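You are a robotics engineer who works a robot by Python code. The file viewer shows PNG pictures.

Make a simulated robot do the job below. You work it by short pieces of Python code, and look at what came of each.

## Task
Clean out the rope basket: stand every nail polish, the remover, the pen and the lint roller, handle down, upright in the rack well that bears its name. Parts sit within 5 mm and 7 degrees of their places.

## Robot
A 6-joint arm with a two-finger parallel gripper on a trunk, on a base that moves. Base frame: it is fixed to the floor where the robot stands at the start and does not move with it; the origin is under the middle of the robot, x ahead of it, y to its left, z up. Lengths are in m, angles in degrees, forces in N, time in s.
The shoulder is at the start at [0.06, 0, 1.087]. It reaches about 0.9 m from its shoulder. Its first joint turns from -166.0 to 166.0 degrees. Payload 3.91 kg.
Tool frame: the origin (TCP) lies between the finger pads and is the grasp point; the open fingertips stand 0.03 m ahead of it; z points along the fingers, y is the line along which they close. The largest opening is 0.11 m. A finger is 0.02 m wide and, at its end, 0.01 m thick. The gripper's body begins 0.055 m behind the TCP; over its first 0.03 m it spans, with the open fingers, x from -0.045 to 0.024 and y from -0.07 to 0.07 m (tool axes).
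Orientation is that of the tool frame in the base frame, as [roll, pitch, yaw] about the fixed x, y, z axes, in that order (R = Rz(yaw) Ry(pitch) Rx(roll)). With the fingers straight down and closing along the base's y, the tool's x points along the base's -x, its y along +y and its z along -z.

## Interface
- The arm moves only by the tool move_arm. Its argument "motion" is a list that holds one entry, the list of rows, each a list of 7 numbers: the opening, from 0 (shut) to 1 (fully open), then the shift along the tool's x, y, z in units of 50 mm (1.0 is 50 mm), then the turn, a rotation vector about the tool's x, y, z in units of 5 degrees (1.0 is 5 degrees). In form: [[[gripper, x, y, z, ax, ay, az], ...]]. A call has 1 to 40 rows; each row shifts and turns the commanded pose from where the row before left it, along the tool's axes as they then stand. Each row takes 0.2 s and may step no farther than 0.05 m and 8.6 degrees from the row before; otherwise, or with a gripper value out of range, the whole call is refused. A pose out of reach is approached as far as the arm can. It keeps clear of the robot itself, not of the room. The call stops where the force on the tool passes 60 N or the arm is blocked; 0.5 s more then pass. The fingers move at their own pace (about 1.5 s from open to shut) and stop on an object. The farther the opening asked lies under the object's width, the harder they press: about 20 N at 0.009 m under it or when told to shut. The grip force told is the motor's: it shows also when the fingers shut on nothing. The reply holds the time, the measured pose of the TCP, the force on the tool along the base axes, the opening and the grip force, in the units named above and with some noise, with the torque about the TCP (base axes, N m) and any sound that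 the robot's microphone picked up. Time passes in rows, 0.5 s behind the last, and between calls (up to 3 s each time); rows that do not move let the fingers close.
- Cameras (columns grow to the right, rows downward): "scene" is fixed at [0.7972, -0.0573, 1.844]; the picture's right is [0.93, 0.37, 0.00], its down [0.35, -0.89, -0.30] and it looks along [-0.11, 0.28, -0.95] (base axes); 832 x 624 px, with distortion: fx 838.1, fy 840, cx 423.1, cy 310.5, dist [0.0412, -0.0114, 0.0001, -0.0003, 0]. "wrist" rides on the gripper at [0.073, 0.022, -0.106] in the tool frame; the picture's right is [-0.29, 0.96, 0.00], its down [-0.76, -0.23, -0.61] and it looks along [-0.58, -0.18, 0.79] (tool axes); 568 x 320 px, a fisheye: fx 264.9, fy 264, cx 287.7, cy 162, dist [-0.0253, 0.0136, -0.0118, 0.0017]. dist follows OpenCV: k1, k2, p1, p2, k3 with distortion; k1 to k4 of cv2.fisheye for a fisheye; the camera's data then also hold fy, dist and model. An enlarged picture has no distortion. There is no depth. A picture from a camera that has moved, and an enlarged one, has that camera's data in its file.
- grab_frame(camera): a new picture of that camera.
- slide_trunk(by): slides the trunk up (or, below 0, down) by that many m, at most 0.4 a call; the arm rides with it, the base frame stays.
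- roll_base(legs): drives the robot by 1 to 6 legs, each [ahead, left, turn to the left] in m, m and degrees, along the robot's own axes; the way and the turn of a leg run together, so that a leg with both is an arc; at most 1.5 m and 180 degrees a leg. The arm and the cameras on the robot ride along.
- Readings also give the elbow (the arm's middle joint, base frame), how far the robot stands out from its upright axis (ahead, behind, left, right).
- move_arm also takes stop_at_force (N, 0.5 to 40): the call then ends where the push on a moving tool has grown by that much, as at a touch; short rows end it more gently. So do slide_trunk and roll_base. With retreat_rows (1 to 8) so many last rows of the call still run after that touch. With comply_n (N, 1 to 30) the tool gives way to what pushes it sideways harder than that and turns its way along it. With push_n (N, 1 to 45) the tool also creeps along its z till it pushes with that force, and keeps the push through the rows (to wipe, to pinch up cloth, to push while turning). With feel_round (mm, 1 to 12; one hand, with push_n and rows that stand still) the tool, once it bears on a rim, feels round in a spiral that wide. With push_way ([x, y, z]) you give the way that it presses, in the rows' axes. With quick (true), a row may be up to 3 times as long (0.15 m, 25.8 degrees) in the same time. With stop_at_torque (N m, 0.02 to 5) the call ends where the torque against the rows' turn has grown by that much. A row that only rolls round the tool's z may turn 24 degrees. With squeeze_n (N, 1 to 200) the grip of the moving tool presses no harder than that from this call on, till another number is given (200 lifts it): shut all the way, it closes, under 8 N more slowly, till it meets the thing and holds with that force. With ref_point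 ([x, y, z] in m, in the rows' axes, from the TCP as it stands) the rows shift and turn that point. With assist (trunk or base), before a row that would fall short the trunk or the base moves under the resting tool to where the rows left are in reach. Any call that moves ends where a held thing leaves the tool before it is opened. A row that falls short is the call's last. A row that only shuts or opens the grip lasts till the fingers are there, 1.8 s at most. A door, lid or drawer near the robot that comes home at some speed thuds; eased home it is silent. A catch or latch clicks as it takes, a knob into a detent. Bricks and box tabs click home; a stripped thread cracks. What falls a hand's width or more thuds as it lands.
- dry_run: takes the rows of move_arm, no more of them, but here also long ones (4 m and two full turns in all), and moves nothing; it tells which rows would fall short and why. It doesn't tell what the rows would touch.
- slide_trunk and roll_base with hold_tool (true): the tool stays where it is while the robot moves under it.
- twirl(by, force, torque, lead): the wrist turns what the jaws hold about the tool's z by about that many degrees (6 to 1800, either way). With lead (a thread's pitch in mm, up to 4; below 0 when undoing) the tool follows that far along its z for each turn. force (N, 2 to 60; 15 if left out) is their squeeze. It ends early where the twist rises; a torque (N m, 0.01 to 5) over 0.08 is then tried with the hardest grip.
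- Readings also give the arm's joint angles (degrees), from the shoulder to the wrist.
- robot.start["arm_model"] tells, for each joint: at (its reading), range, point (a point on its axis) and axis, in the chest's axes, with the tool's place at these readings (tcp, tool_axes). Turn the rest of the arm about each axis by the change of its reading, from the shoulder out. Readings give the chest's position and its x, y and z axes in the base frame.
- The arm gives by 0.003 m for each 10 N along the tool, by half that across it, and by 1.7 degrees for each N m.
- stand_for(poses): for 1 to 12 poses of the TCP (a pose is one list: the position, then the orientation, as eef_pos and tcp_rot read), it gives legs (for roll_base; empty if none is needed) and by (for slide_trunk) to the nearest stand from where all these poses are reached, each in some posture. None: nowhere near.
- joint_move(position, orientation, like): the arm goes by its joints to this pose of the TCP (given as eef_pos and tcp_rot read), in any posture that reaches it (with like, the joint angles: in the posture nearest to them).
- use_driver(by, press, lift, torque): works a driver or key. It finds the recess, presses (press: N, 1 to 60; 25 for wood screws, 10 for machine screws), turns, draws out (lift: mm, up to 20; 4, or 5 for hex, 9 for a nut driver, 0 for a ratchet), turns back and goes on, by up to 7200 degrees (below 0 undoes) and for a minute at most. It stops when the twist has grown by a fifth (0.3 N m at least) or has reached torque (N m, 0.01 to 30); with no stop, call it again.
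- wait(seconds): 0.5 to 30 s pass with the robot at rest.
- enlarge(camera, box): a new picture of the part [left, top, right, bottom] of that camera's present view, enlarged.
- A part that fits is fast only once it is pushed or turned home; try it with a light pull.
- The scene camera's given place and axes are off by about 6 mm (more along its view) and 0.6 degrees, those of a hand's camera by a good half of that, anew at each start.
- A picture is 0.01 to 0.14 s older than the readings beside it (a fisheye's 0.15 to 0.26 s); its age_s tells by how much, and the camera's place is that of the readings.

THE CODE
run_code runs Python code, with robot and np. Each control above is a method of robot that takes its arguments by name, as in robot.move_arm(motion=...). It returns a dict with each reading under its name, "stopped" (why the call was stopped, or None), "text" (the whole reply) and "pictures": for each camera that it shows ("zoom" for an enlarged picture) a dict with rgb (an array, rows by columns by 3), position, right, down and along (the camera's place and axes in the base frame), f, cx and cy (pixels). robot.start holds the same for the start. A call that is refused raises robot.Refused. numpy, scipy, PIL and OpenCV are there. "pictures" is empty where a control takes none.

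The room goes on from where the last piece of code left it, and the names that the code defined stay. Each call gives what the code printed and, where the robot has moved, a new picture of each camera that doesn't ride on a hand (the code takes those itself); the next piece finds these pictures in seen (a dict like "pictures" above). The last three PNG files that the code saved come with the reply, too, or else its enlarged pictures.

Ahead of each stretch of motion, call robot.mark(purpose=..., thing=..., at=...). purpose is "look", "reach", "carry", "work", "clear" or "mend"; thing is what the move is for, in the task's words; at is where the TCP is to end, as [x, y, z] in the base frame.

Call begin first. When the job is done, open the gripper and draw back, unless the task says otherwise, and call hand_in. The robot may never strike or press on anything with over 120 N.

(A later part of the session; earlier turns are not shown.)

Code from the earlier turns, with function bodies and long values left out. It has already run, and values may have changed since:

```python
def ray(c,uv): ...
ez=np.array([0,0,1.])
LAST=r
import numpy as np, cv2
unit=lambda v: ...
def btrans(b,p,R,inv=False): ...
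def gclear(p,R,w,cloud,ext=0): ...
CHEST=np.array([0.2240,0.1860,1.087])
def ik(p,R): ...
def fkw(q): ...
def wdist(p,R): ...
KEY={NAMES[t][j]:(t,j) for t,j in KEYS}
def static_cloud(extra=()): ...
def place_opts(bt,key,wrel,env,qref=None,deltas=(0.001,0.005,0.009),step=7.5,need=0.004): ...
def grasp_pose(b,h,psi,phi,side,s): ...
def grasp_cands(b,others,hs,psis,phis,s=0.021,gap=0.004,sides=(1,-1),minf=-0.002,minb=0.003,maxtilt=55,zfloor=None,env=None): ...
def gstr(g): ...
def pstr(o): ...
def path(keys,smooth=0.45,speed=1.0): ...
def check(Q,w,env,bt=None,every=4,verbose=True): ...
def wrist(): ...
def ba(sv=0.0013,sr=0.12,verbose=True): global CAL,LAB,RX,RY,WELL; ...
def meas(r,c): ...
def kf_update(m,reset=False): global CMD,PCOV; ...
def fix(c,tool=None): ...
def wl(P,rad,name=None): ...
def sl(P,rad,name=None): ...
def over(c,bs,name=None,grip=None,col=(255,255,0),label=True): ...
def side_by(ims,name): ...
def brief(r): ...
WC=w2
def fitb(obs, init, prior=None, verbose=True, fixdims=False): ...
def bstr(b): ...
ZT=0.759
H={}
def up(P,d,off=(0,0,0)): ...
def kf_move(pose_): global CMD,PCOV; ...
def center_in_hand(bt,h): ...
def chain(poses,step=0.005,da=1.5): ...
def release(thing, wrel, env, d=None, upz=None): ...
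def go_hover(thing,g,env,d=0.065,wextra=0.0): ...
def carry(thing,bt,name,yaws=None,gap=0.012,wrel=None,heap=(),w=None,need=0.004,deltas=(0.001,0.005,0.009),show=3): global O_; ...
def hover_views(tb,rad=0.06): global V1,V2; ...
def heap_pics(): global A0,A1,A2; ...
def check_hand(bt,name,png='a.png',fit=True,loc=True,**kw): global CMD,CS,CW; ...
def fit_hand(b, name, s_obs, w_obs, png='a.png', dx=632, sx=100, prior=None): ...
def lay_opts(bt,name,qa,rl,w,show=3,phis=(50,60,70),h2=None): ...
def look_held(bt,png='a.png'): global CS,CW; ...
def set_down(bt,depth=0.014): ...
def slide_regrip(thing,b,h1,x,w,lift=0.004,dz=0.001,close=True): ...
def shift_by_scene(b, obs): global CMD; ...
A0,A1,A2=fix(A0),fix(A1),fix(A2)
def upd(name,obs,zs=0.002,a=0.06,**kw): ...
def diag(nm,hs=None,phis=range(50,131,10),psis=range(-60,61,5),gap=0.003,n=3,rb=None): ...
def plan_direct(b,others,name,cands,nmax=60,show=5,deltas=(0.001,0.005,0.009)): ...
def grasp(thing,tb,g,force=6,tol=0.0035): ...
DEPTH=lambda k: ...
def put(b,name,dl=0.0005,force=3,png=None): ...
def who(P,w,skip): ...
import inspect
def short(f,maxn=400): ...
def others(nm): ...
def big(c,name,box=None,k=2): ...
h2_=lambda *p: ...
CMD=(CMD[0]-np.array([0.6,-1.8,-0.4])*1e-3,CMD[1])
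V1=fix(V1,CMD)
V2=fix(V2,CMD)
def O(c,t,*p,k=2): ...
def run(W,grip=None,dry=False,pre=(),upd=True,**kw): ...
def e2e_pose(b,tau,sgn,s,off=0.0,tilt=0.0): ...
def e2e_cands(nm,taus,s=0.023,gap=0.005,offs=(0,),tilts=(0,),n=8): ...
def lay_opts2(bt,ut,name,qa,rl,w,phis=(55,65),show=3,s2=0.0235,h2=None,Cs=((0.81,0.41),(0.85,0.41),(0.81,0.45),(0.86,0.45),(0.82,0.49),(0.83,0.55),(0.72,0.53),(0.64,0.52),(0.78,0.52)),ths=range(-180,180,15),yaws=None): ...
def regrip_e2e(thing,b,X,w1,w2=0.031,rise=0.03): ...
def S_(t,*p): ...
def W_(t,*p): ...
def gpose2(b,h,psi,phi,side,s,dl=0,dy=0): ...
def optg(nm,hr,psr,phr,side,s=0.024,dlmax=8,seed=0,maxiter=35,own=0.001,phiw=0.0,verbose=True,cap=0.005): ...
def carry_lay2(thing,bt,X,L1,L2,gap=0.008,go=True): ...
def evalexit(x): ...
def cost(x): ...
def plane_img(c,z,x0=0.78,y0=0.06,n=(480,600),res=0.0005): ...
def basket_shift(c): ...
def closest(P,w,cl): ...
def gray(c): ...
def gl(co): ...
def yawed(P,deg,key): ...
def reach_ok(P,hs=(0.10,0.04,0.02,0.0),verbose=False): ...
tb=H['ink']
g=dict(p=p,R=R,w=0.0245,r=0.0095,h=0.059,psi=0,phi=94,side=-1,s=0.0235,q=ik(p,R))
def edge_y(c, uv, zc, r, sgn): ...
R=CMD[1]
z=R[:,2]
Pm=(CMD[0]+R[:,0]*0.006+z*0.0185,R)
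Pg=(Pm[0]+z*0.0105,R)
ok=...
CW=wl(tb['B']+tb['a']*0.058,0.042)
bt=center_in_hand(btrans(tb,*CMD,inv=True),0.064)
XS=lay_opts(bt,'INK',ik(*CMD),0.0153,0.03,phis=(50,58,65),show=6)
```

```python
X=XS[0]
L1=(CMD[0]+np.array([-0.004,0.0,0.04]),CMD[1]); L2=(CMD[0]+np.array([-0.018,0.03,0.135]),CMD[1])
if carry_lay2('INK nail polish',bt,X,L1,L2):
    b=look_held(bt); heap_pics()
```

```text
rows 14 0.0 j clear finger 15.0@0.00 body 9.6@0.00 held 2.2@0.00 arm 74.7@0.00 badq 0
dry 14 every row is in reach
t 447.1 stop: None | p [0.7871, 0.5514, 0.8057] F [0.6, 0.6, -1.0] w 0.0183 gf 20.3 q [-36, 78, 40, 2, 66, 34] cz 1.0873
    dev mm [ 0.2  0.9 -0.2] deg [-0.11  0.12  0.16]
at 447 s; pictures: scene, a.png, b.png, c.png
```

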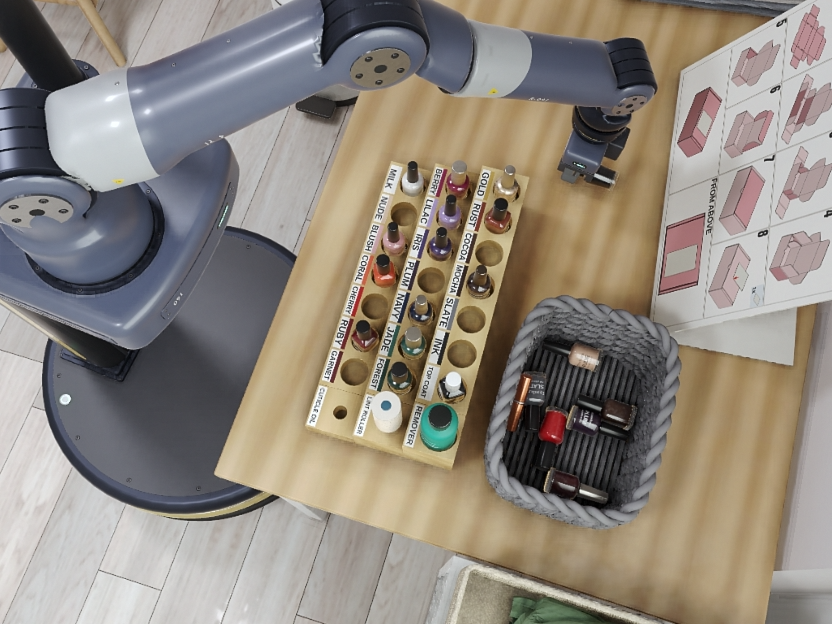

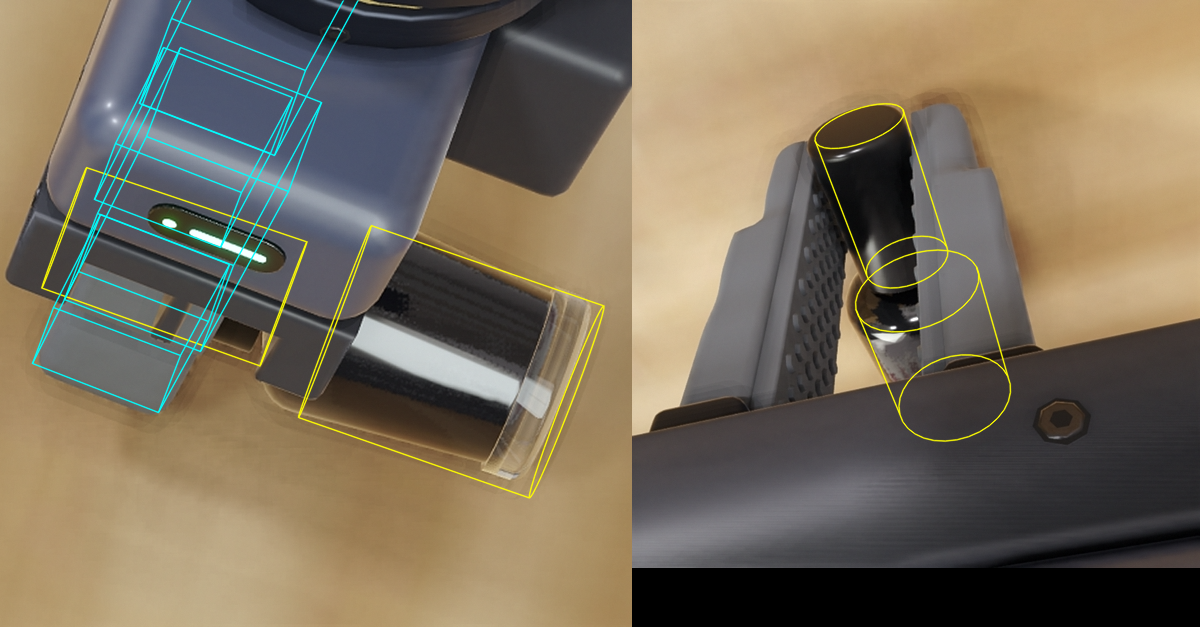

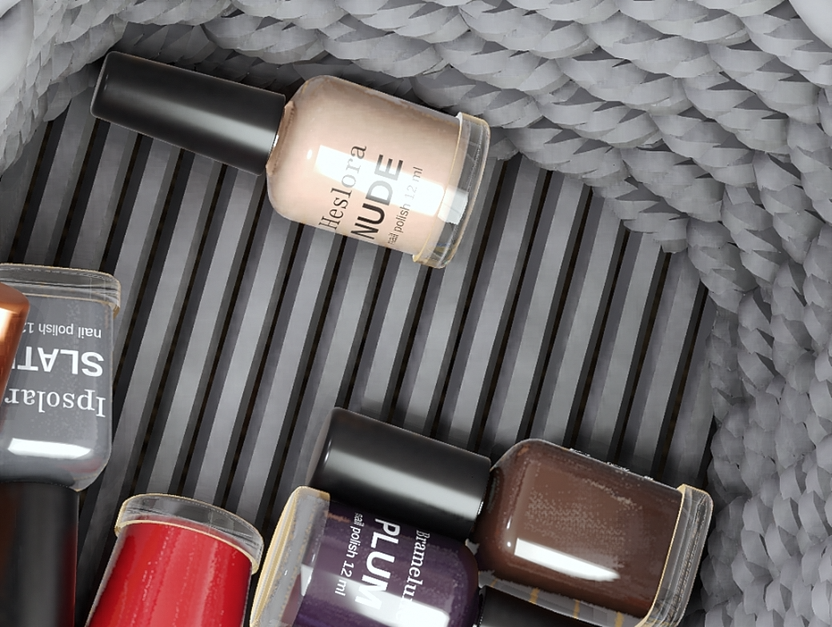

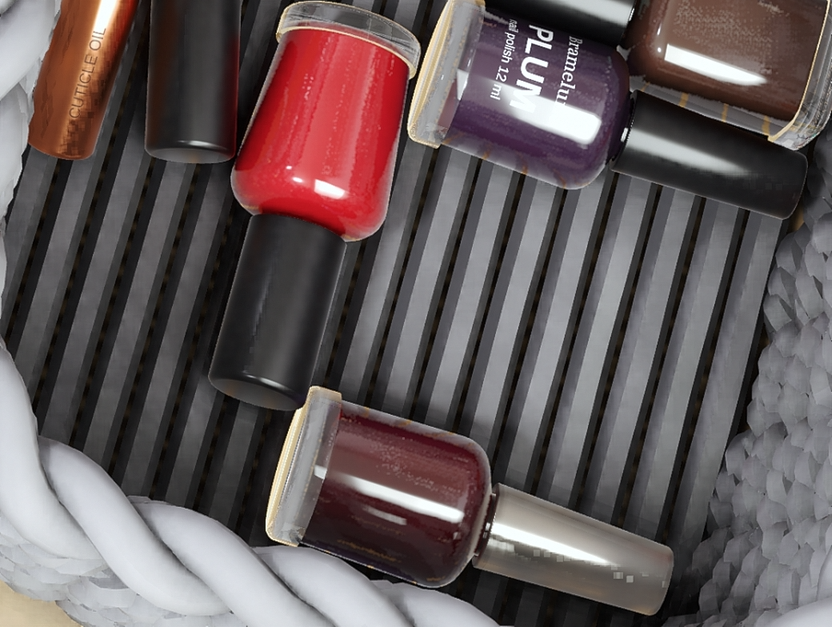

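```python
bt=dict(bt,B=bt['B']+bt['a']*0.002,L=bt['L']-0.002); X['h2']=0.062
b=set_down(bt)
a=b['a'].copy(); a[2]=0; b=dict(b,a=unit(a))
ok,b=slide_regrip('INK nail polish',b,0.062,X,0.028)
M=b['B']+b['a']*0.04
CS=sl(M,0.048); CW=wl(M,0.058)
side_by([over(CS,[b],label=False,grip=(CMD[0],CMD[1],0.028))[:,100:732],over(CW,[b],label=False)],'a.png')
```

```text
t 448.8 stop: stopped in row 5: the force on the tool changed by as much as was asked; the commanded pose now lies on the row's line, as far along as the tool got | p [0.7872, 0.5515, 0.7947] F [0.9, 0.9, 1.1] w 0.0183 gf 19.7 q [-36, 79, 39, 2, 65, 34] cz 1.0872
    stopped in row 5: the force on the tool changed by as much as was asked; the commanded pose now lies on the row's line, as far along as the tool got
   !! dev mm [0.4 0.6 2.9] deg [0.01 0.03 0.04]
axis over table 11.900288338616004 12.05553962895356 tips 4.593964216739077
clear finger 15.0@0.00 body 15.0@0.00 held 15.0@0.00 arm 65.0@0.99 badq 0
lowest tip 1.8767980648889306 start 4.595273370833752
dry 6 every row is in reach
t 450.8 stop: None | p [0.7764, 0.5522, 0.793] F [0.1, 0.3, -0.5] w 0.0286 gf 0.0 q [-42, 70, 65, -34, 30, 69] cz 1.0873
    dev mm [0.3 1.2 1.1] deg [0.03 0.13 0.07]
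at 451 s; pictures: scene, a.png
```

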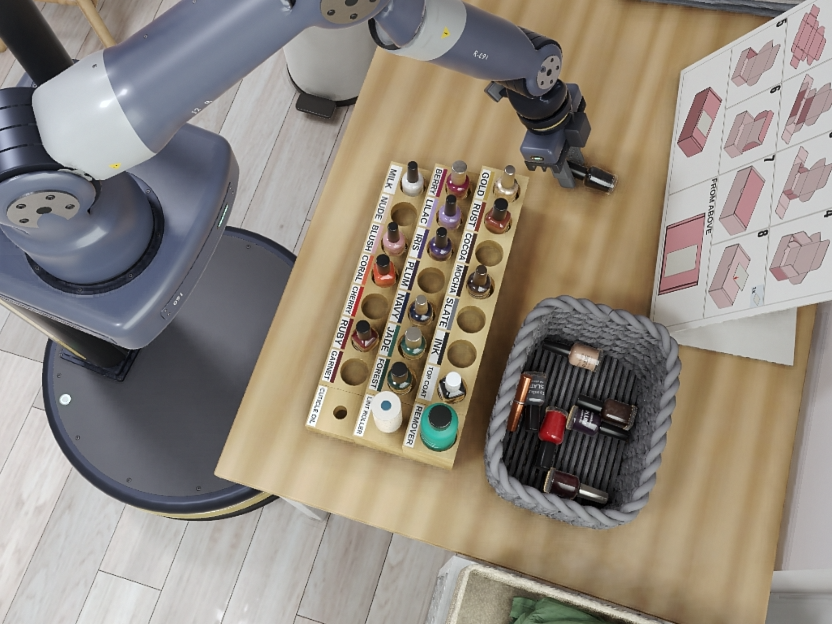

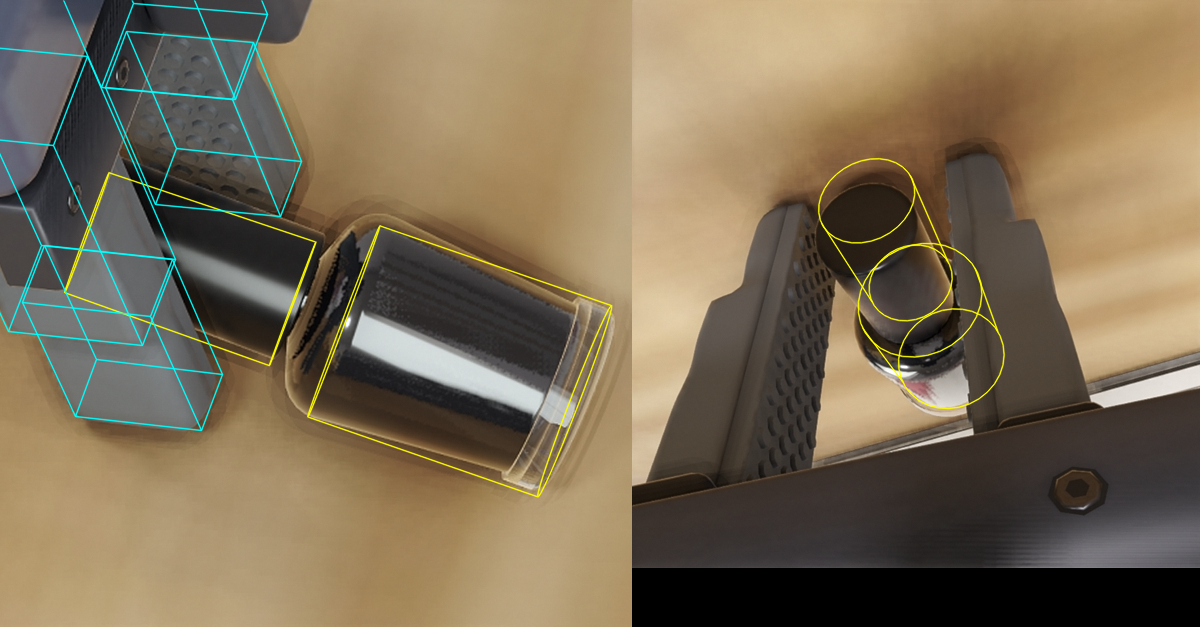

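```python
b2=fitb([W_('c1a',(816,238),(917,215),(868,183),(860,276)),W_('b0a',(940,414),(902,392)),S_('b0',(612,306),(537,490)),S_('c0',(325,232),(280,355)),S_('cs',(150,168))],b,dict(z=(ZT+0.0153,0.0015),L=0.001,a=0.1,B=0.02))
run([CMD],0.0,upd=False)
bt=center_in_hand(btrans(b2,*CMD,inv=True),0.06)
if 0.016<LAST['width']<0.022:
    carry('INK nail polish',bt,'INK',gap=0.010,yaws=(-50,-25),lift=up(CMD,0.08,off=(0.01,0,0)))
    b=check_hand(bt,'INK',fit=False)
```

```text
ink B[0.8481 0.5504 0.7731] T[0.7725 0.5506 0.7773] elev3 L75.7 rb14.3 hb35.8 rc9.4/9.5 hc42.7 cost 1.0 sdB [0.7 0.4 0.6] sda [0.4 0.6]
t 451.6 stop: None | p [0.7765, 0.5517, 0.7929] F [0.5, 0.4, -0.5] w 0.0184 gf 20.3 q [-42, 70, 65, -34, 30, 69] cz 1.0873
    mean force: [0.47, 0.16, 0.08]
    dev mm [0.4 0.7 1. ] deg [0.   0.21 0.07]
yaw-30 dl1 df10.0 db15.0 wd0.32 q[-26, 53, 114, -118, 55, -13] sc10.8
yaw-38 dl1 df10.9 db10.1 wd0.34 q[-28, 53, 110, -106, 56, -18] sc10.8
yaw-45 dl5 df12.6 db7.4 wd0.36 q[-29, 54, 106, -94, 58, -23] sc6.9
rows 24 clear finger 15.0@0.00 body 15.0@0.00 held 15.0@0.00 arm 65.0@0.00 badq 0
dry 24 every row is in reach
t 457.4 stop: None | p [0.7272, 0.2324, 0.9276] F [0.1, -0.5, -0.7] w 0.0183 gf 19.6 q [-26, 48, 115, -115, 53, -18] cz 1.0866
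    dev mm [-0.   0.5  0.3] deg [ 0.18  0.05 -0.32]
labels 3 cost 0.2 hand-cmd [-1.  -0.  -0.2] hand-meas [-1.  -0.  -0.2] sd [0.4 0.4 0.7]
foot off well [-1.2  0.6 10. ] lean 0.2
at 457 s; pictures: scene, a.png
```

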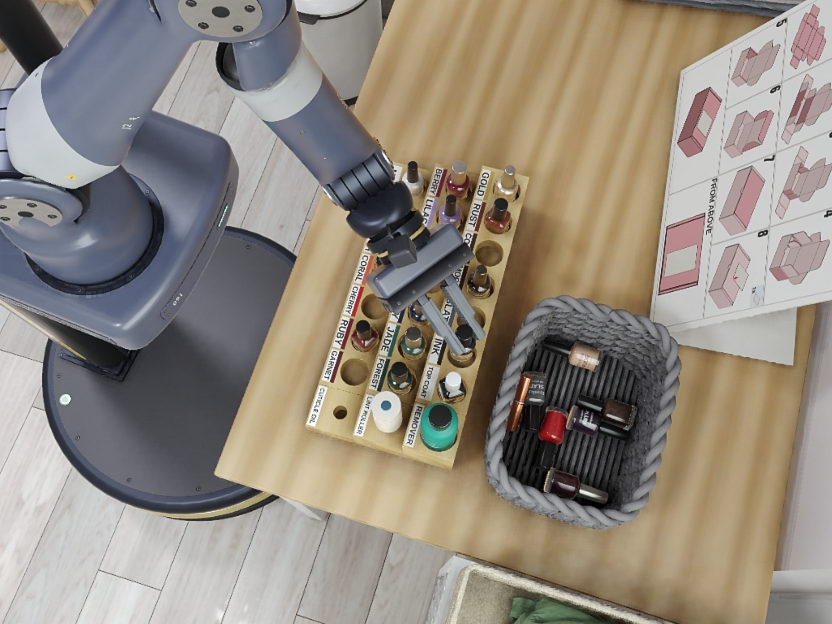

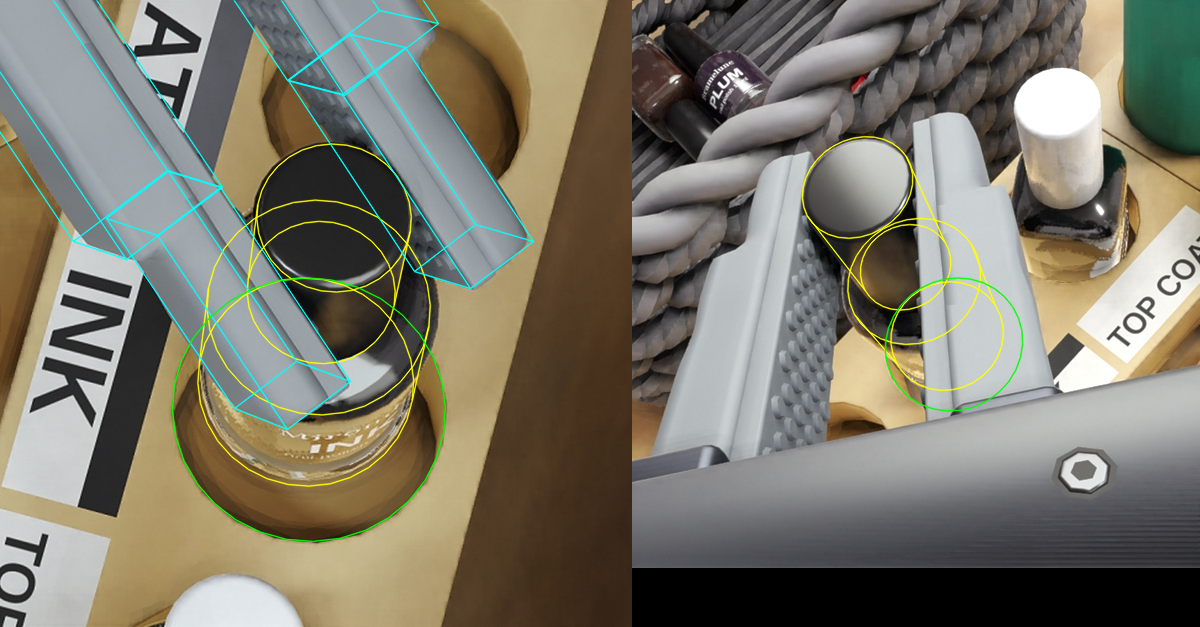

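```python
b=fit_hand(b,'INK',[('c1a',(333,141),(412,213),(254,213),(333,286)),('b0a',(310,483),(235,452),(385,452),(417,385),(202,385))],
   [('c1a',(804,195),(914,178),(865,138),(850,238))],prior=dict(rb=0.0005,L=0.001))
r=put(b,'INK',dl=0.0005,png='b.png')
upd('cherry',[(A2,'b0',(279,18),(419,55)),(A2,'c0',(246,214),(345,240)),(A2,'c1',(209,376),(303,396))],zs=0.0005,L=0.001,a=0.03)
upd('garnet',[(A2,'c1',(673,548),(656,614)),(A2,'c0',(497,484),(474,566)),(A2,'b0',(311,389),(267,538))],zs=0.0005,a=0.03)
upd('plum',[(A2,'c1',(807,157),(790,219)),(A2,'c0',(636,91),(615,170)),(A2,'b0',(452,-5),(409,138))],zs=0.0005)
upd('cocoa',[(A1,'c1',(336,407),(308,490)),(A1,'c0',(492,459),(468,543))],zs=0.0005,a=0.1)
for nm,phs in (('cherry',range(60,101,4)),):
    tb=H[nm]; oth=others(nm)
    cs=grasp_cands(tb,oth,[0.052,0.056,0.060,0.064],range(-30,31,5),phs,s=0.0235,gap=0.0025,minf=-0.0015,minb=0.003)
    print(nm,len(cs))
    for c in cs[:3]: print('  ',gstr(c))
    for c in sorted(cs,key=lambda c:c['phi']-c['sc']*0.1)[:3]: print('  low',gstr(c))
    pl=plan_direct(tb,oth,nm.upper(),sorted(cs,key=lambda c:-c['sc']+0.1*c['phi']),show=8)
    print([reach_ok((x[2]['p'],x[2]['R'])) for x in pl[:8]])
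```

```text
ink B[0.7397 0.2243 0.8554] T[0.739  0.2238 0.931 ] elev89 L75.6 rb14.3 hb35.8 rc9.4/9.5 hc42.7 cost 1.7 sdB [0.3 0.5 1.1] sda [0.4 0.3]
foot off well [-0.8  1.  10.4] lean 0.7
t 459.3 stop: None | p [0.73, 0.2289, 0.899] F [0.3, 0.0, 0.1] w 0.0183 gf 19.7 q [-25, 53, 114, -118, 54, -14] cz 1.0866
    dev mm [ 2.  -1.9 -0.9] deg [ 0.1  -0.05  0.5 ]
foot [  0.    0.  -17.5]
cherry B[0.8769 0.214  0.7804] T[0.882  0.1392 0.7852] elev4 L75.0 rb14.3 hb35.8 rc9.9/9.2 hc41.5 cost 1.2 sdB [0.5 1.  0.7] sda [0.6 1.8]
garnet B[0.8934 0.1288 0.7801] T[0.9687 0.1346 0.7795] elev-0 L75.5 rb15.0 hb36.0 rc8.2/6.5 hc39.6 cost 0.8 sdB [0.7 0.5 0.7] sda [0.6 1.7]
plum B[0.8945 0.2136 0.7802] T[0.97   0.2177 0.7792] elev-1 L75.6 rb14.9 hb36.0 rc8.1/6.4 hc40.1 cost 0.6 sdB [0.8 0.5 1.1] sda [0.9 3.1]
cocoa B[0.9701 0.2419 0.7796] T[0.896  0.2381 0.7813] elev1 L74.3 rb14.8 hb36.0 rc8.5/8.6 hc42.2 cost 0.0 sdB [1.5 1.4 1.8] sda [1.9 5.5]
cherry 104
   h52 psi5 phi88 side1 tilt5 w25 fs15.0 fo9.0 db9.0 q[1, 75, 46, -2, 64, 86] sc13.9
   h52 psi5 phi88 side-1 tilt5 w25 fs15.0 fo9.0 db9.0 q[1, 75, 46, -2, 64, -94] sc13.9
   h52 psi5 phi92 side1 tilt8 w25 fs15.0 fo8.6 db9.0 q[0, 75, 46, -7, 63, 89] sc13.9
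  low h56 psi10 phi72 side-1 tilt17 w25 fs15.0 fo4.0 db3.5 q[7, 81, 35, 13, 77, -104] sc9.7
  low h60 psi10 phi76 side-1 tilt14 w25 fs15.0 fo0.6 db5.3 q[6, 80, 36, 9, 76, -102] sc7.0
  low h60 psi5 phi76 side-1 tilt11 w25 fs15.0 fo1.0 db3.2 q[6, 77, 43, 10, 67, -104] sc6.1
no direct plan of 104
[]
at 459 s; pictures: scene, a.png, b.png
```

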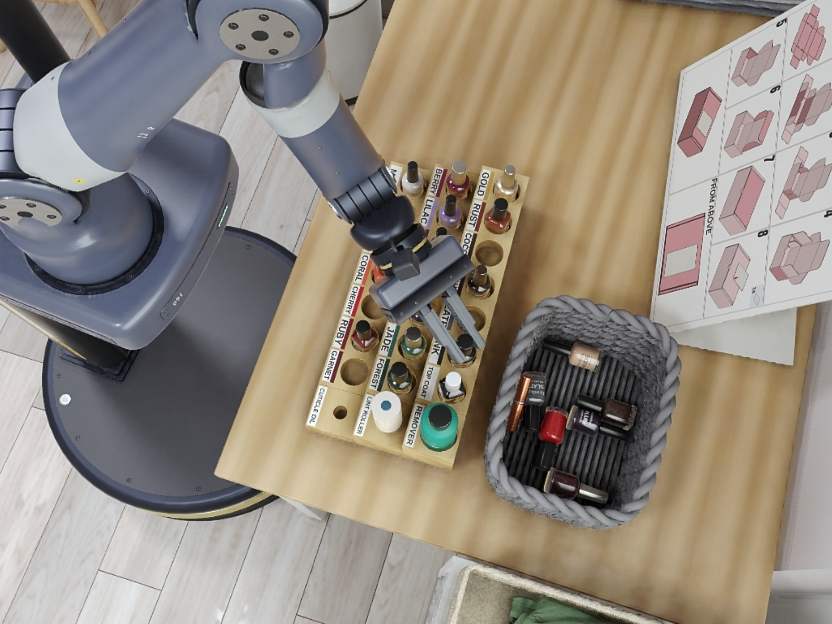

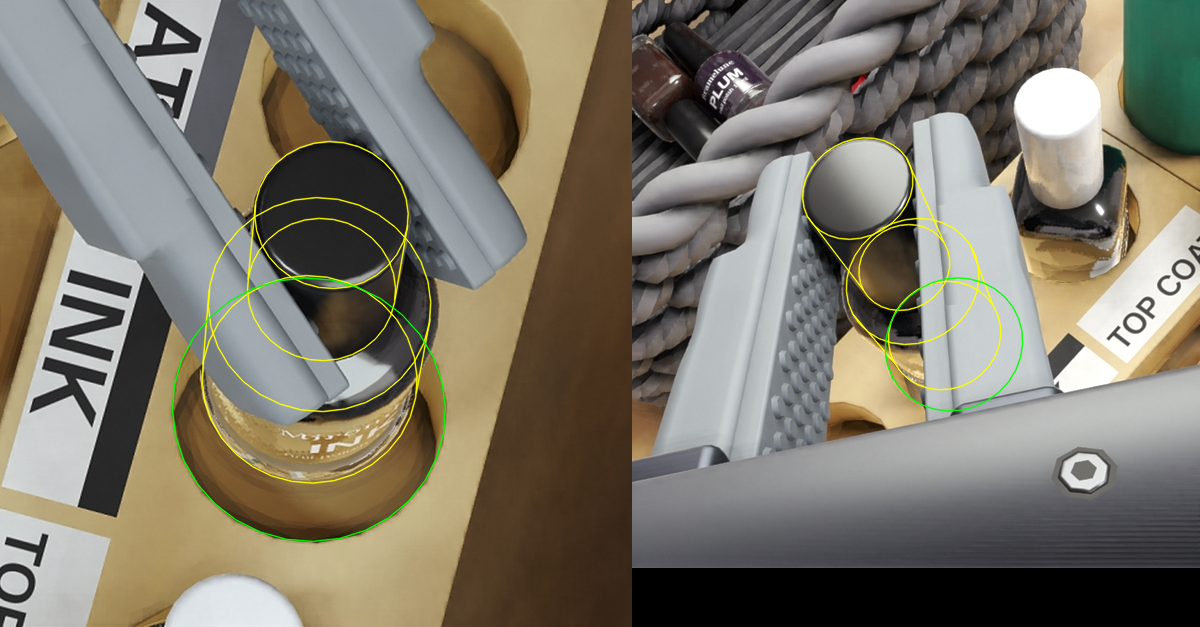

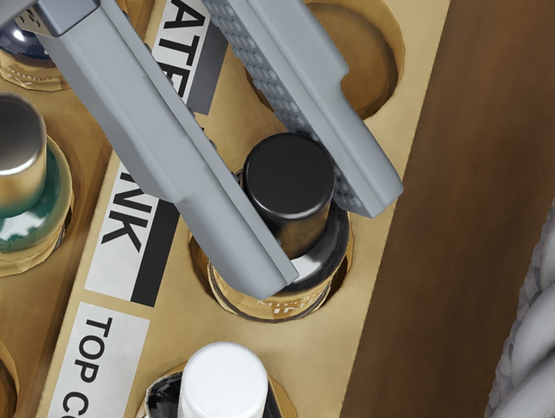

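```python
print(short(place_opts)[:1500]); print(short(wdist)); print(CHEST)
def place_pose(bt,key,yaw,dl=0.001):
    a=unit(bt['a']); zt=np.array([0,0,1.]); hz=unit(zt-a*(zt@a)); ht=np.cross(a,hz)
    hw=np.array([np.cos(np.radians(yaw)),np.sin(np.radians(yaw)),0]); R=np.c_[ez,hw,np.cross(ez,hw)]@np.c_[a,hz,ht].T
    return WELL[key]-ez*(DEPTH(key)-dl)-R@bt['B'],R
tb=H['cherry']; env=static_cloud()
for phi in (72,85):
  p,R=grasp_pose(tb,0.058,10,phi,-1,0.0235); bt=btrans(tb,p,R,inv=True)
  for yaw in (-15,-5,5,15):
    P=place_pose(bt,KEY['CHERRY'],yaw); print(phi,yaw,np.round(np.array(gclear(*P,0.027,env))*1e3,1),np.round(ik(*P)),round(wdist(*P),3),end=' '); reach_ok(P,hs=(0.2,0.0),verbose=True)
```

```text
WELL key [] =>W; near + NULL ez 0.05 * + 0.33 () =>env; =>out; np .radians + NULL|self np .arange + NULL|self -180 180 step () () FOR =>yaw; deltas FOR =>dl; upright_pose + NULL ez dl DEPTH + NULL key () - * + yaw () unpack2 =>p, R; ik + NULL () =>q; qok + NULL R () IF qok + NULL ik + NULL p ez 0.06 * + R () p ez 0.06 * + R () IFT glow + NULL wrel () unpack2 =>lf; =>lb; lb ZT 0.008 + bool(<) IF gclear + NULL 0.03 () unpack2 =>df; =>db; df need 0.6 * bool(<) IFT db need bool(<) IF min + NULL df 0.006 () 1000 * min + NULL db 0.01 () 700 * + dl 500 * - qref IF 0 np .abs + NULL|self - () .max + NULL|self () 0.02 * - max + NULL 0 0.24 wdist + NULL () - () 60 * - max + NULL 0 abs + NULL q 3 [] () 130 - () 0.05 * - max + NULL 0 25 q 4 [] - () 0.1 * - =>sc; out .append + NULL|self dict + NULL q df db dl np .degrees + NULL|self yaw () sc ('p', 'R', 'q', 'df', 'db', 'dl', 'yaw', 'sc') () () df 0.005 bool(>=) IFT db 0.008 bool(>=) IFT sorted + NULL out <code> ('key',) () RET
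p 0.205 R None None 2 [] * - CHEST - np .array + NULL|self (0.0595, 0, 0) () - =>wv; np .hypot + NULL|self wv 0 [] wv 1 [] () RET
[0.224 0.186 1.087]
72 -15 [ 6.6 15. ] [ -48.   78.  129. -122.   86.   24.] 0.171 would fall short: row 2 (row 2: the arm would meet the robot's body; short by 0.059 m and 0.0 degrees; the last pose is in reach with the trunk moved by -0.1 m; with assist the robot looks for a place from which the rows are in reach)
72 -5 [11.1 15. ] [ -40.   83.  132. -138.   98.   24.] 0.14 would fall short: row 1, 2 (row 1: the arm would meet the robot's body; short by 0.023 m and 3.0 degrees; the last pose is in reach with the trunk moved by -0.1 m; with assist the robot looks for a place from which the rows are in reach)
72 5 [13.2 15. ] [ -25.   86.  134. -160.  110.   14.] 0.12 would fall short: row 1, 2 (row 1: the arm would meet the robot's body; short by 0.044 m and 8.0 degrees; no clear posture reaches the last pose from here; it does with the base -0.071 m ahead and -0.071 to the left; it does with the tool turned by [-8.0, 21.0, -20.0] degrees about the base axes; with assist the robot looks for a place from which the rows are in reach)
72 15 [12.5 15. ] [ -7.  87. 135. 171. 113.  -6.] 0.116 would fall short: row 1, 2 (row 1: joint 4 at its end (1 is at the shoulder); short by 0.054 m and 14.0 degrees; no clear posture reaches the last pose from here; it does with the base -0.071 m ahead and 0.071 to the left; it does with the tool turned by [9.0, 2.0, 29.0] degrees about the base axes; with assist the robot looks for a place from which the rows are in reach)
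85 -15 [ 7. 15.] [ -51.   88.  122. -114.   98.   28.] 0.166 would fall short: row 2 (row 2: the arm would meet the robot's body; short by 0.108 m and 0.0 degrees; the last pose is in reach with the trunk moved by -0.15 m; with assist the robot looks for a place from which the rows are in reach)
85 -5 [12.6 15. ] [ -43.   93.  126. -129.  110.   29.] 0.133 would fall short: row 1, 2 (row 1: the arm would meet the robot's body; short by 0.025 m and 5.0 degrees; the last pose is in reach with the trunk moved by -0.35 m; with assist the robot looks for a place from which the rows are in reach)
85 5 [13.2 15. ] [ -27.   97.  127. -153.  125.   19.] 0.11 would fall short: row 1, 2 (row 1: the arm would meet the robot's body; short by 0.046 m and 9.0 degrees; no clear posture reaches the last pose from here; it does with the base -0.071 m ahead and 0.071 to the left; with assist the robot looks for a place from which the rows are in reach)
85 15 [12.8 15. ] [ -6.  97. 128. 168. 129.  -8.] 0.106 would fall short: row 1, 2 (row 1: the arm would meet the robot's body; short by 0.057 m and 15.0 degrees; no clear posture reaches the last pose from here; it does with the base -0.071 m ahead and 0.071 to the left; with assist the robot looks for a place from which the rows are in reach)
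at 459 s; pictures: scene
```

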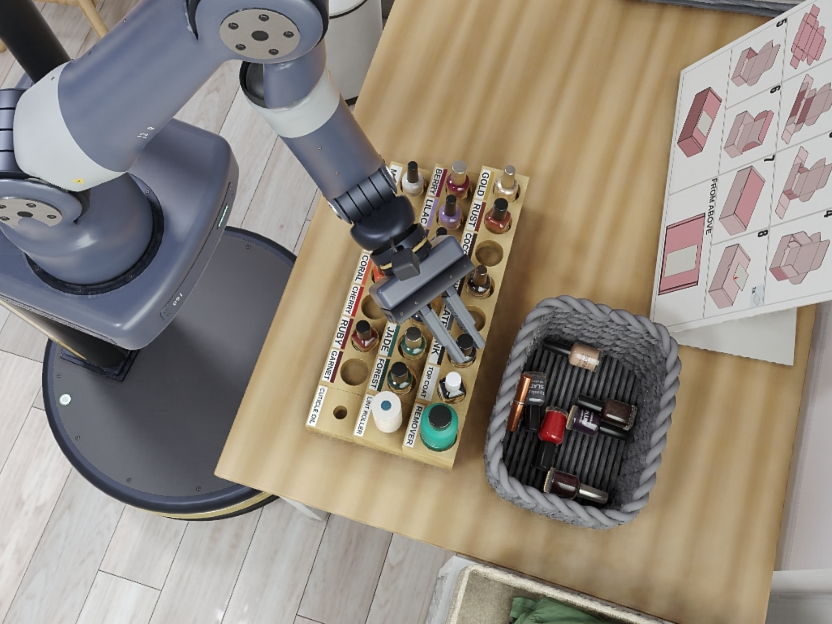

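```python
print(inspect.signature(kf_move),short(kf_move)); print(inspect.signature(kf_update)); print(short(brief)); print(short(meas)); print(short(wrist))
for phi in (72,76):
  p,R=grasp_pose(tb,0.058,10,phi,-1,0.0235); bt=btrans(tb,p,R,inv=True)
  for yaw in (-15,-19,-23):
    P=place_pose(bt,KEY['CHERRY'],yaw)
    print(phi,yaw,np.round(np.array(gclear(*P,0.026,env))*1e3,1),[(tz,reach_ok(up(P,tz-0.002),hs=(0.1,0.04,0.02,0.0))) for tz in (0.06,0.08,0.10,0.12,0.14)],np.round(ik(*up(P,0.12))))
```

```text
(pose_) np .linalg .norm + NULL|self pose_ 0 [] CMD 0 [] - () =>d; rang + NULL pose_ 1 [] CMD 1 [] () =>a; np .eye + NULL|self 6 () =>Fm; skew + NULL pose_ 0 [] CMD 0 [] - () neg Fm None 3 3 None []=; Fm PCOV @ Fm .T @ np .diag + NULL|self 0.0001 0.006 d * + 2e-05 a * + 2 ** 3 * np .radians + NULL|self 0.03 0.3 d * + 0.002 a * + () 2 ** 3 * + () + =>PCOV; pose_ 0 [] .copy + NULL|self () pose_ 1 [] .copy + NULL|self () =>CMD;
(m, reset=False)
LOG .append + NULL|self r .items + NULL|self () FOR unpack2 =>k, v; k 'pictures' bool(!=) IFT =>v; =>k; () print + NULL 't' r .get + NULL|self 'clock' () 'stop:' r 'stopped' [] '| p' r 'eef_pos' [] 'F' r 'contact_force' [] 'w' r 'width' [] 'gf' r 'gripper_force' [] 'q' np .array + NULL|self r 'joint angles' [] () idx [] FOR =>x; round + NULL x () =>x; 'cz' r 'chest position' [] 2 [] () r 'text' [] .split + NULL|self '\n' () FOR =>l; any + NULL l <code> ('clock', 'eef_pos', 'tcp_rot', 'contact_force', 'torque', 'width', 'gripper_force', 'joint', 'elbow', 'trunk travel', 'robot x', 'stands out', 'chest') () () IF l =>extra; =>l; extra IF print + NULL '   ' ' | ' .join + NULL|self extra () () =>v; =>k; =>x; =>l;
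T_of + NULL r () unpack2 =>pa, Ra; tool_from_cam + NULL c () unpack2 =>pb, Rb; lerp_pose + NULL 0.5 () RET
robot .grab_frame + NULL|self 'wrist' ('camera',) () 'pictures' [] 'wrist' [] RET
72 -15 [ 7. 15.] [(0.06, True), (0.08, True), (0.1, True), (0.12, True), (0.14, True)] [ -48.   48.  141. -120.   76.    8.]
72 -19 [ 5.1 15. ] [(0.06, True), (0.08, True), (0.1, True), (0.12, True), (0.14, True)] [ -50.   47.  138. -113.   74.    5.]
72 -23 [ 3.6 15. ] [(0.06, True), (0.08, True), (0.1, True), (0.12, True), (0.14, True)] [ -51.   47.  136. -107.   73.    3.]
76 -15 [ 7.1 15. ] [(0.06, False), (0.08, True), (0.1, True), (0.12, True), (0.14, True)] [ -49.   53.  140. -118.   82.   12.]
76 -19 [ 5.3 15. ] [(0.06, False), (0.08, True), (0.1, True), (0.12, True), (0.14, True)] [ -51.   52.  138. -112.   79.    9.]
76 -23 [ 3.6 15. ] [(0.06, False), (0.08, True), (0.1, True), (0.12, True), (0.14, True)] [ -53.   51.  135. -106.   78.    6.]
at 459 s; pictures: scene
```

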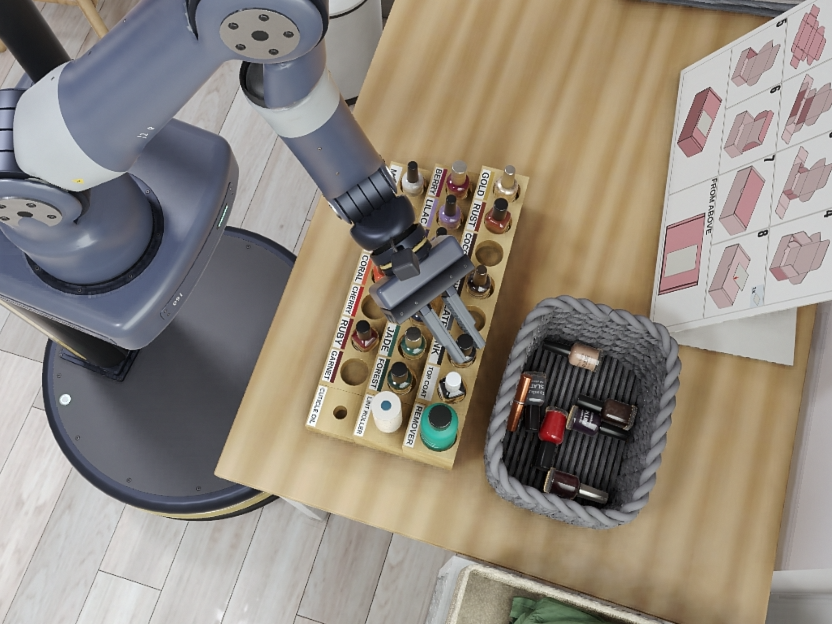

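```python
def trunk(by,**kw):
    global CMD,LAST,WC
    assert abs(by)<0.2
    z0=LAST['chest position'][2]
    r=robot.slide_trunk(by=by,**kw); LAST=r; brief(r)
    dz=r['chest position'][2]-z0
    CHEST[2]+=dz
    if not kw.get('hold_tool'): kf_move((CMD[0]+ez*dz,CMD[1]))
    WC=wrist(); m=meas(r,WC); print('   trunk dz %.4f'%dz,'dev mm',np.round((m[0]-CMD[0])*1e3,1))
    return r
oth=others('cherry')
cs=grasp_cands(tb,oth,[0.056,0.058],(4,7,10),(76,78,80),s=0.023,gap=0.003,sides=(-1,),minf=0.001,minb=0.004)
for c in cs[:4]: print(gstr(c))
g=cs[0]
release('INK nail polish',0.028,static_cloud())
go_hover('CHERRY nail polish',g,static_cloud(list(H.values())),d=0.045)
hover_views(tb,0.05)
over(V1,[H[k] for k in('cherry','garnet','slate','pen')],'b.png',grip=(g['p'],g['R'],g['w']),label=False)
```

```text
h56 psi4 phi80 side-1 tilt7 w26 fs15.0 fo5.0 db4.7 q[4, 75, 46, 6, 64, -101] sc10.9
h56 psi7 phi80 side-1 tilt9 w26 fs15.0 fo4.8 db4.2 q[4, 77, 42, 6, 69, -100] sc10.4
h58 psi4 phi80 side-1 tilt7 w26 fs15.0 fo3.1 db5.1 q[5, 75, 46, 6, 64, -101] sc10.1
h58 psi7 phi80 side-1 tilt9 w26 fs15.0 fo2.9 db4.6 q[4, 77, 41, 6, 69, -100] sc9.4
draw back (0.0, 0.045) [ 4.5  4.5  5.4 11.2 15. ]
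t 460.9 stop: None | p [0.7279, 0.2286, 0.9448] F [0.6, 0.4, 0.2] w 0.0285 gf 0.0 q [-25, 44, 116, -114, 52, -21] cz 1.0866
    dev mm [ 0.4 -2.6  0.3] deg [ 0.12 -0.05  0.63]
rows 17 clear finger 15.0@0.00 body 15.0@0.00 held 15.0@0.00 arm 97.1@0.26 badq 0
dry 17 every row is in reach
t 465.4 stop: None | p [0.8873, 0.152, 0.8513] F [0.5, 1.1, 0.2] w 0.0252 gf 0.1 q [5, 71, 45, 6, 68, -101] cz 1.0872
    dev mm [ 1.8 -0.1  0. ] deg [-0.15  0.19  0.06]
at 465 s; pictures: scene, a.png, b.png
```

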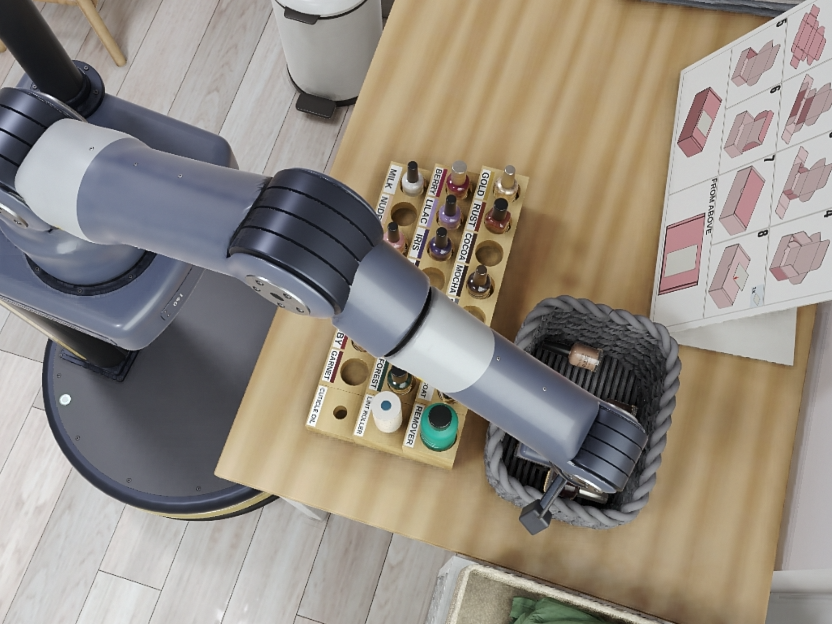

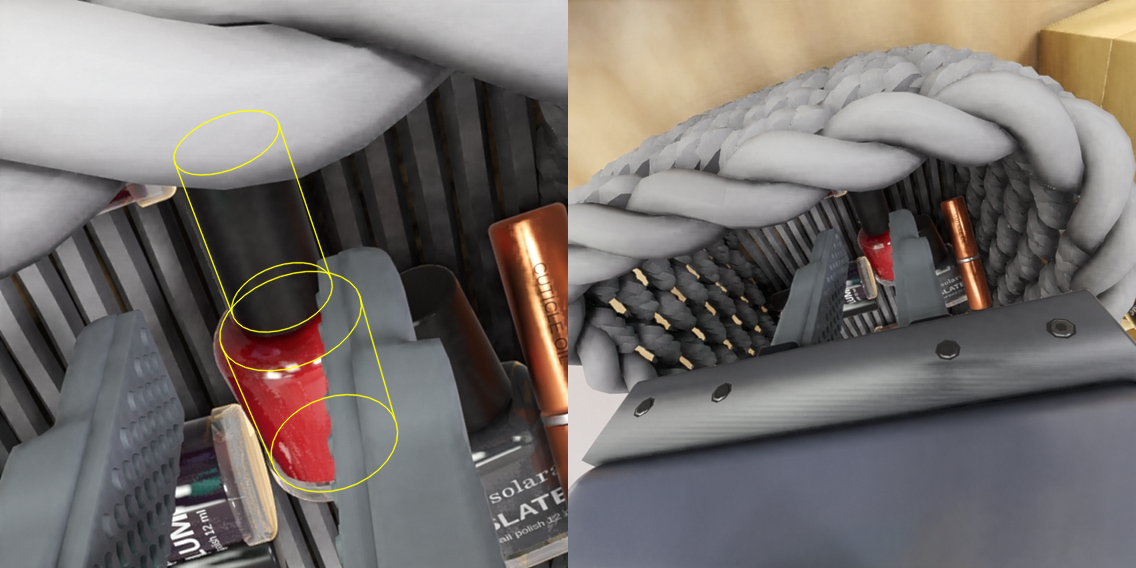

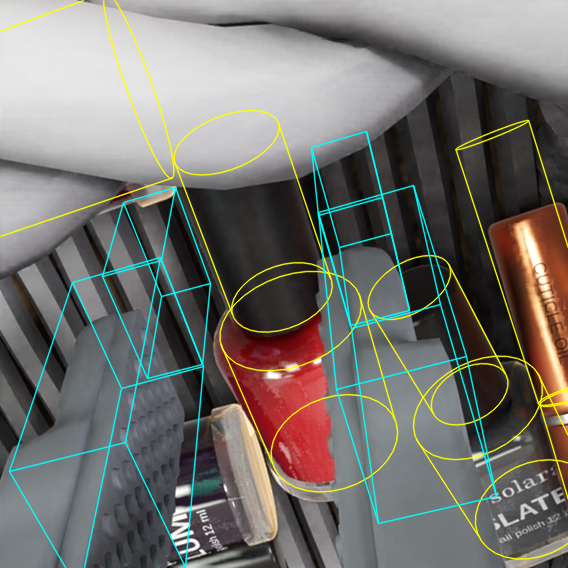

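```python
CMD=(CMD[0]+np.array([0,-0.0015,0]),CMD[1]); V1=fix(V1,CMD); V2=fix(V2,CMD); V1c,V2c=V1,V2
bt=grasp('CHERRY nail polish',tb,g)
if bt is not None:
    H.pop('cherry'); key=KEY['CHERRY']; env=static_cloud()
    Pf=place_pose(bt,key,-17); TZ=0.115
    Pp=up(Pf,0.017+0.010+TZ+0.012)
    print(np.round(np.array(gclear(*Pf,0.026,env))*1e3,1),np.round(ik(*Pp)),reach_ok(up(Pf,TZ-0.003),hs=(0.1,0.04,0.02,0)))
    Lf=up(CMD,0.125,off=(0.003,0.012,0))
    W,Q=path([CMD,Lf+('l',),(np.array([0.76,0.26,1.03]),fkw((ik(*Lf)+ik(*Pp))/2)[1],'m'),Pp+('m',)],smooth=0.6)
    print(len(W)); check(Q,0.02,env,bt); print([np.round(ik(*w_[:2])[[2,4]]).tolist() for w_ in W[::3]]); run(W,dry=True)
```

```text
t 467.8 stop: None | p [0.8837, 0.1569, 0.8062] F [0.0, -0.6, -0.6] w 0.0252 gf 0.0 q [4, 75, 46, 6, 64, -101] cz 1.0872
    dev mm [ 1.1  1.1 -0.8] deg [-0.01 -0.12  0.15]
t 468.4 stop: None | p [0.8835, 0.1569, 0.8064] F [-2.4, 0.1, 1.2] w 0.0184 gf 20.3 q [4, 75, 46, 6, 64, -101] cz 1.0872
    mean force: [-0.09, 0.16, 0.19]
    dev mm [ 0.3  0.6 -0.2] deg [-0.01 -0.03  0.08]
[ 6.3 15. ] [ -51.   48.  140. -113.   83.    7.] True
24
clear finger 15.0@0.00 body 4.3@0.00 held 15.0@0.00 arm 71.1@0.00 badq 5
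[[46.0, 65.0], [46.0, 79.0], [49.0, 91.0], [58.0, 96.0], [72.0, 98.0], [93.0, 94.0], [114.0, 89.0], [134.0, 85.0]]
dry 24 every row is in reach
at 468 s; pictures: scene
```

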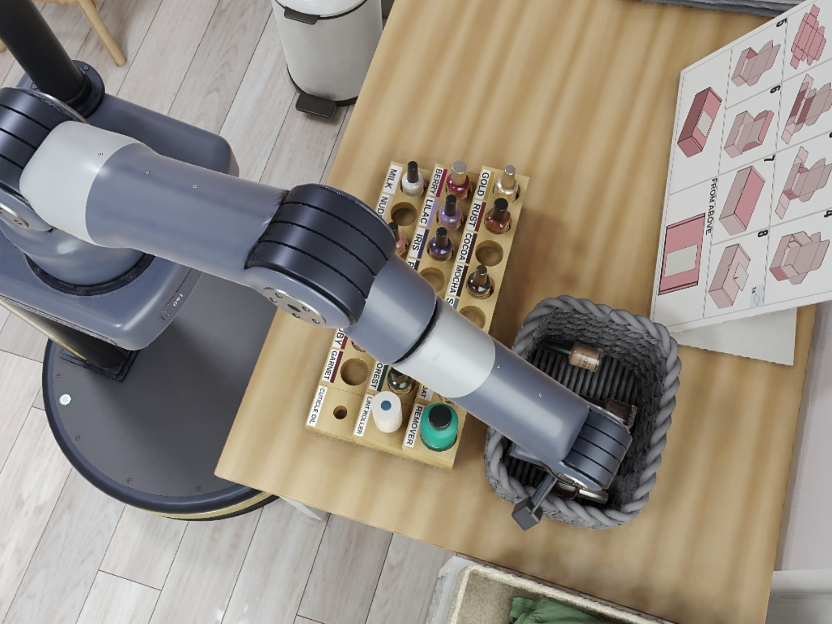

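```python
robot.mark(purpose='carry',thing='CHERRY nail polish',at=Pf[0].tolist())
ok=run(W+[W[-1]])
if ok and np.linalg.norm(CMD[0]-Pp[0])<0.005:
    trunk(-TZ)
    b=check_hand(bt,'CHERRY',fit=False); heap_pics()
```

```text
t 474.0 stop: None | p [0.5871, 0.2658, 0.9906] F [-0.6, 0.5, -0.2] w 0.0188 gf 20.4 q [-52, 47, 140, -112, 83, 6] cz 1.0856
    dev mm [-0.   2.6  0.4] deg [-0.08 -0.12 -0.42]
t 475.9 stop: None | p [0.5875, 0.2638, 0.8744] F [0.4, -0.9, -0.5] w 0.0188 gf 19.8 q [-52, 47, 139, -112, 82, 6] cz 0.9725
   trunk dz -0.1131 dev mm [ 0.7 -1.  -2.7]
labels 2 cost 0.6 hand-cmd [-0.3 -1.  -3.3] hand-meas [-1.  -0.1 -0.5] sd [0.5 0.3 0.5]
foot off well [-0.3  1.2 21.1] lean 0.1
at 476 s; pictures: scene, a.png, b.png, c.png
```

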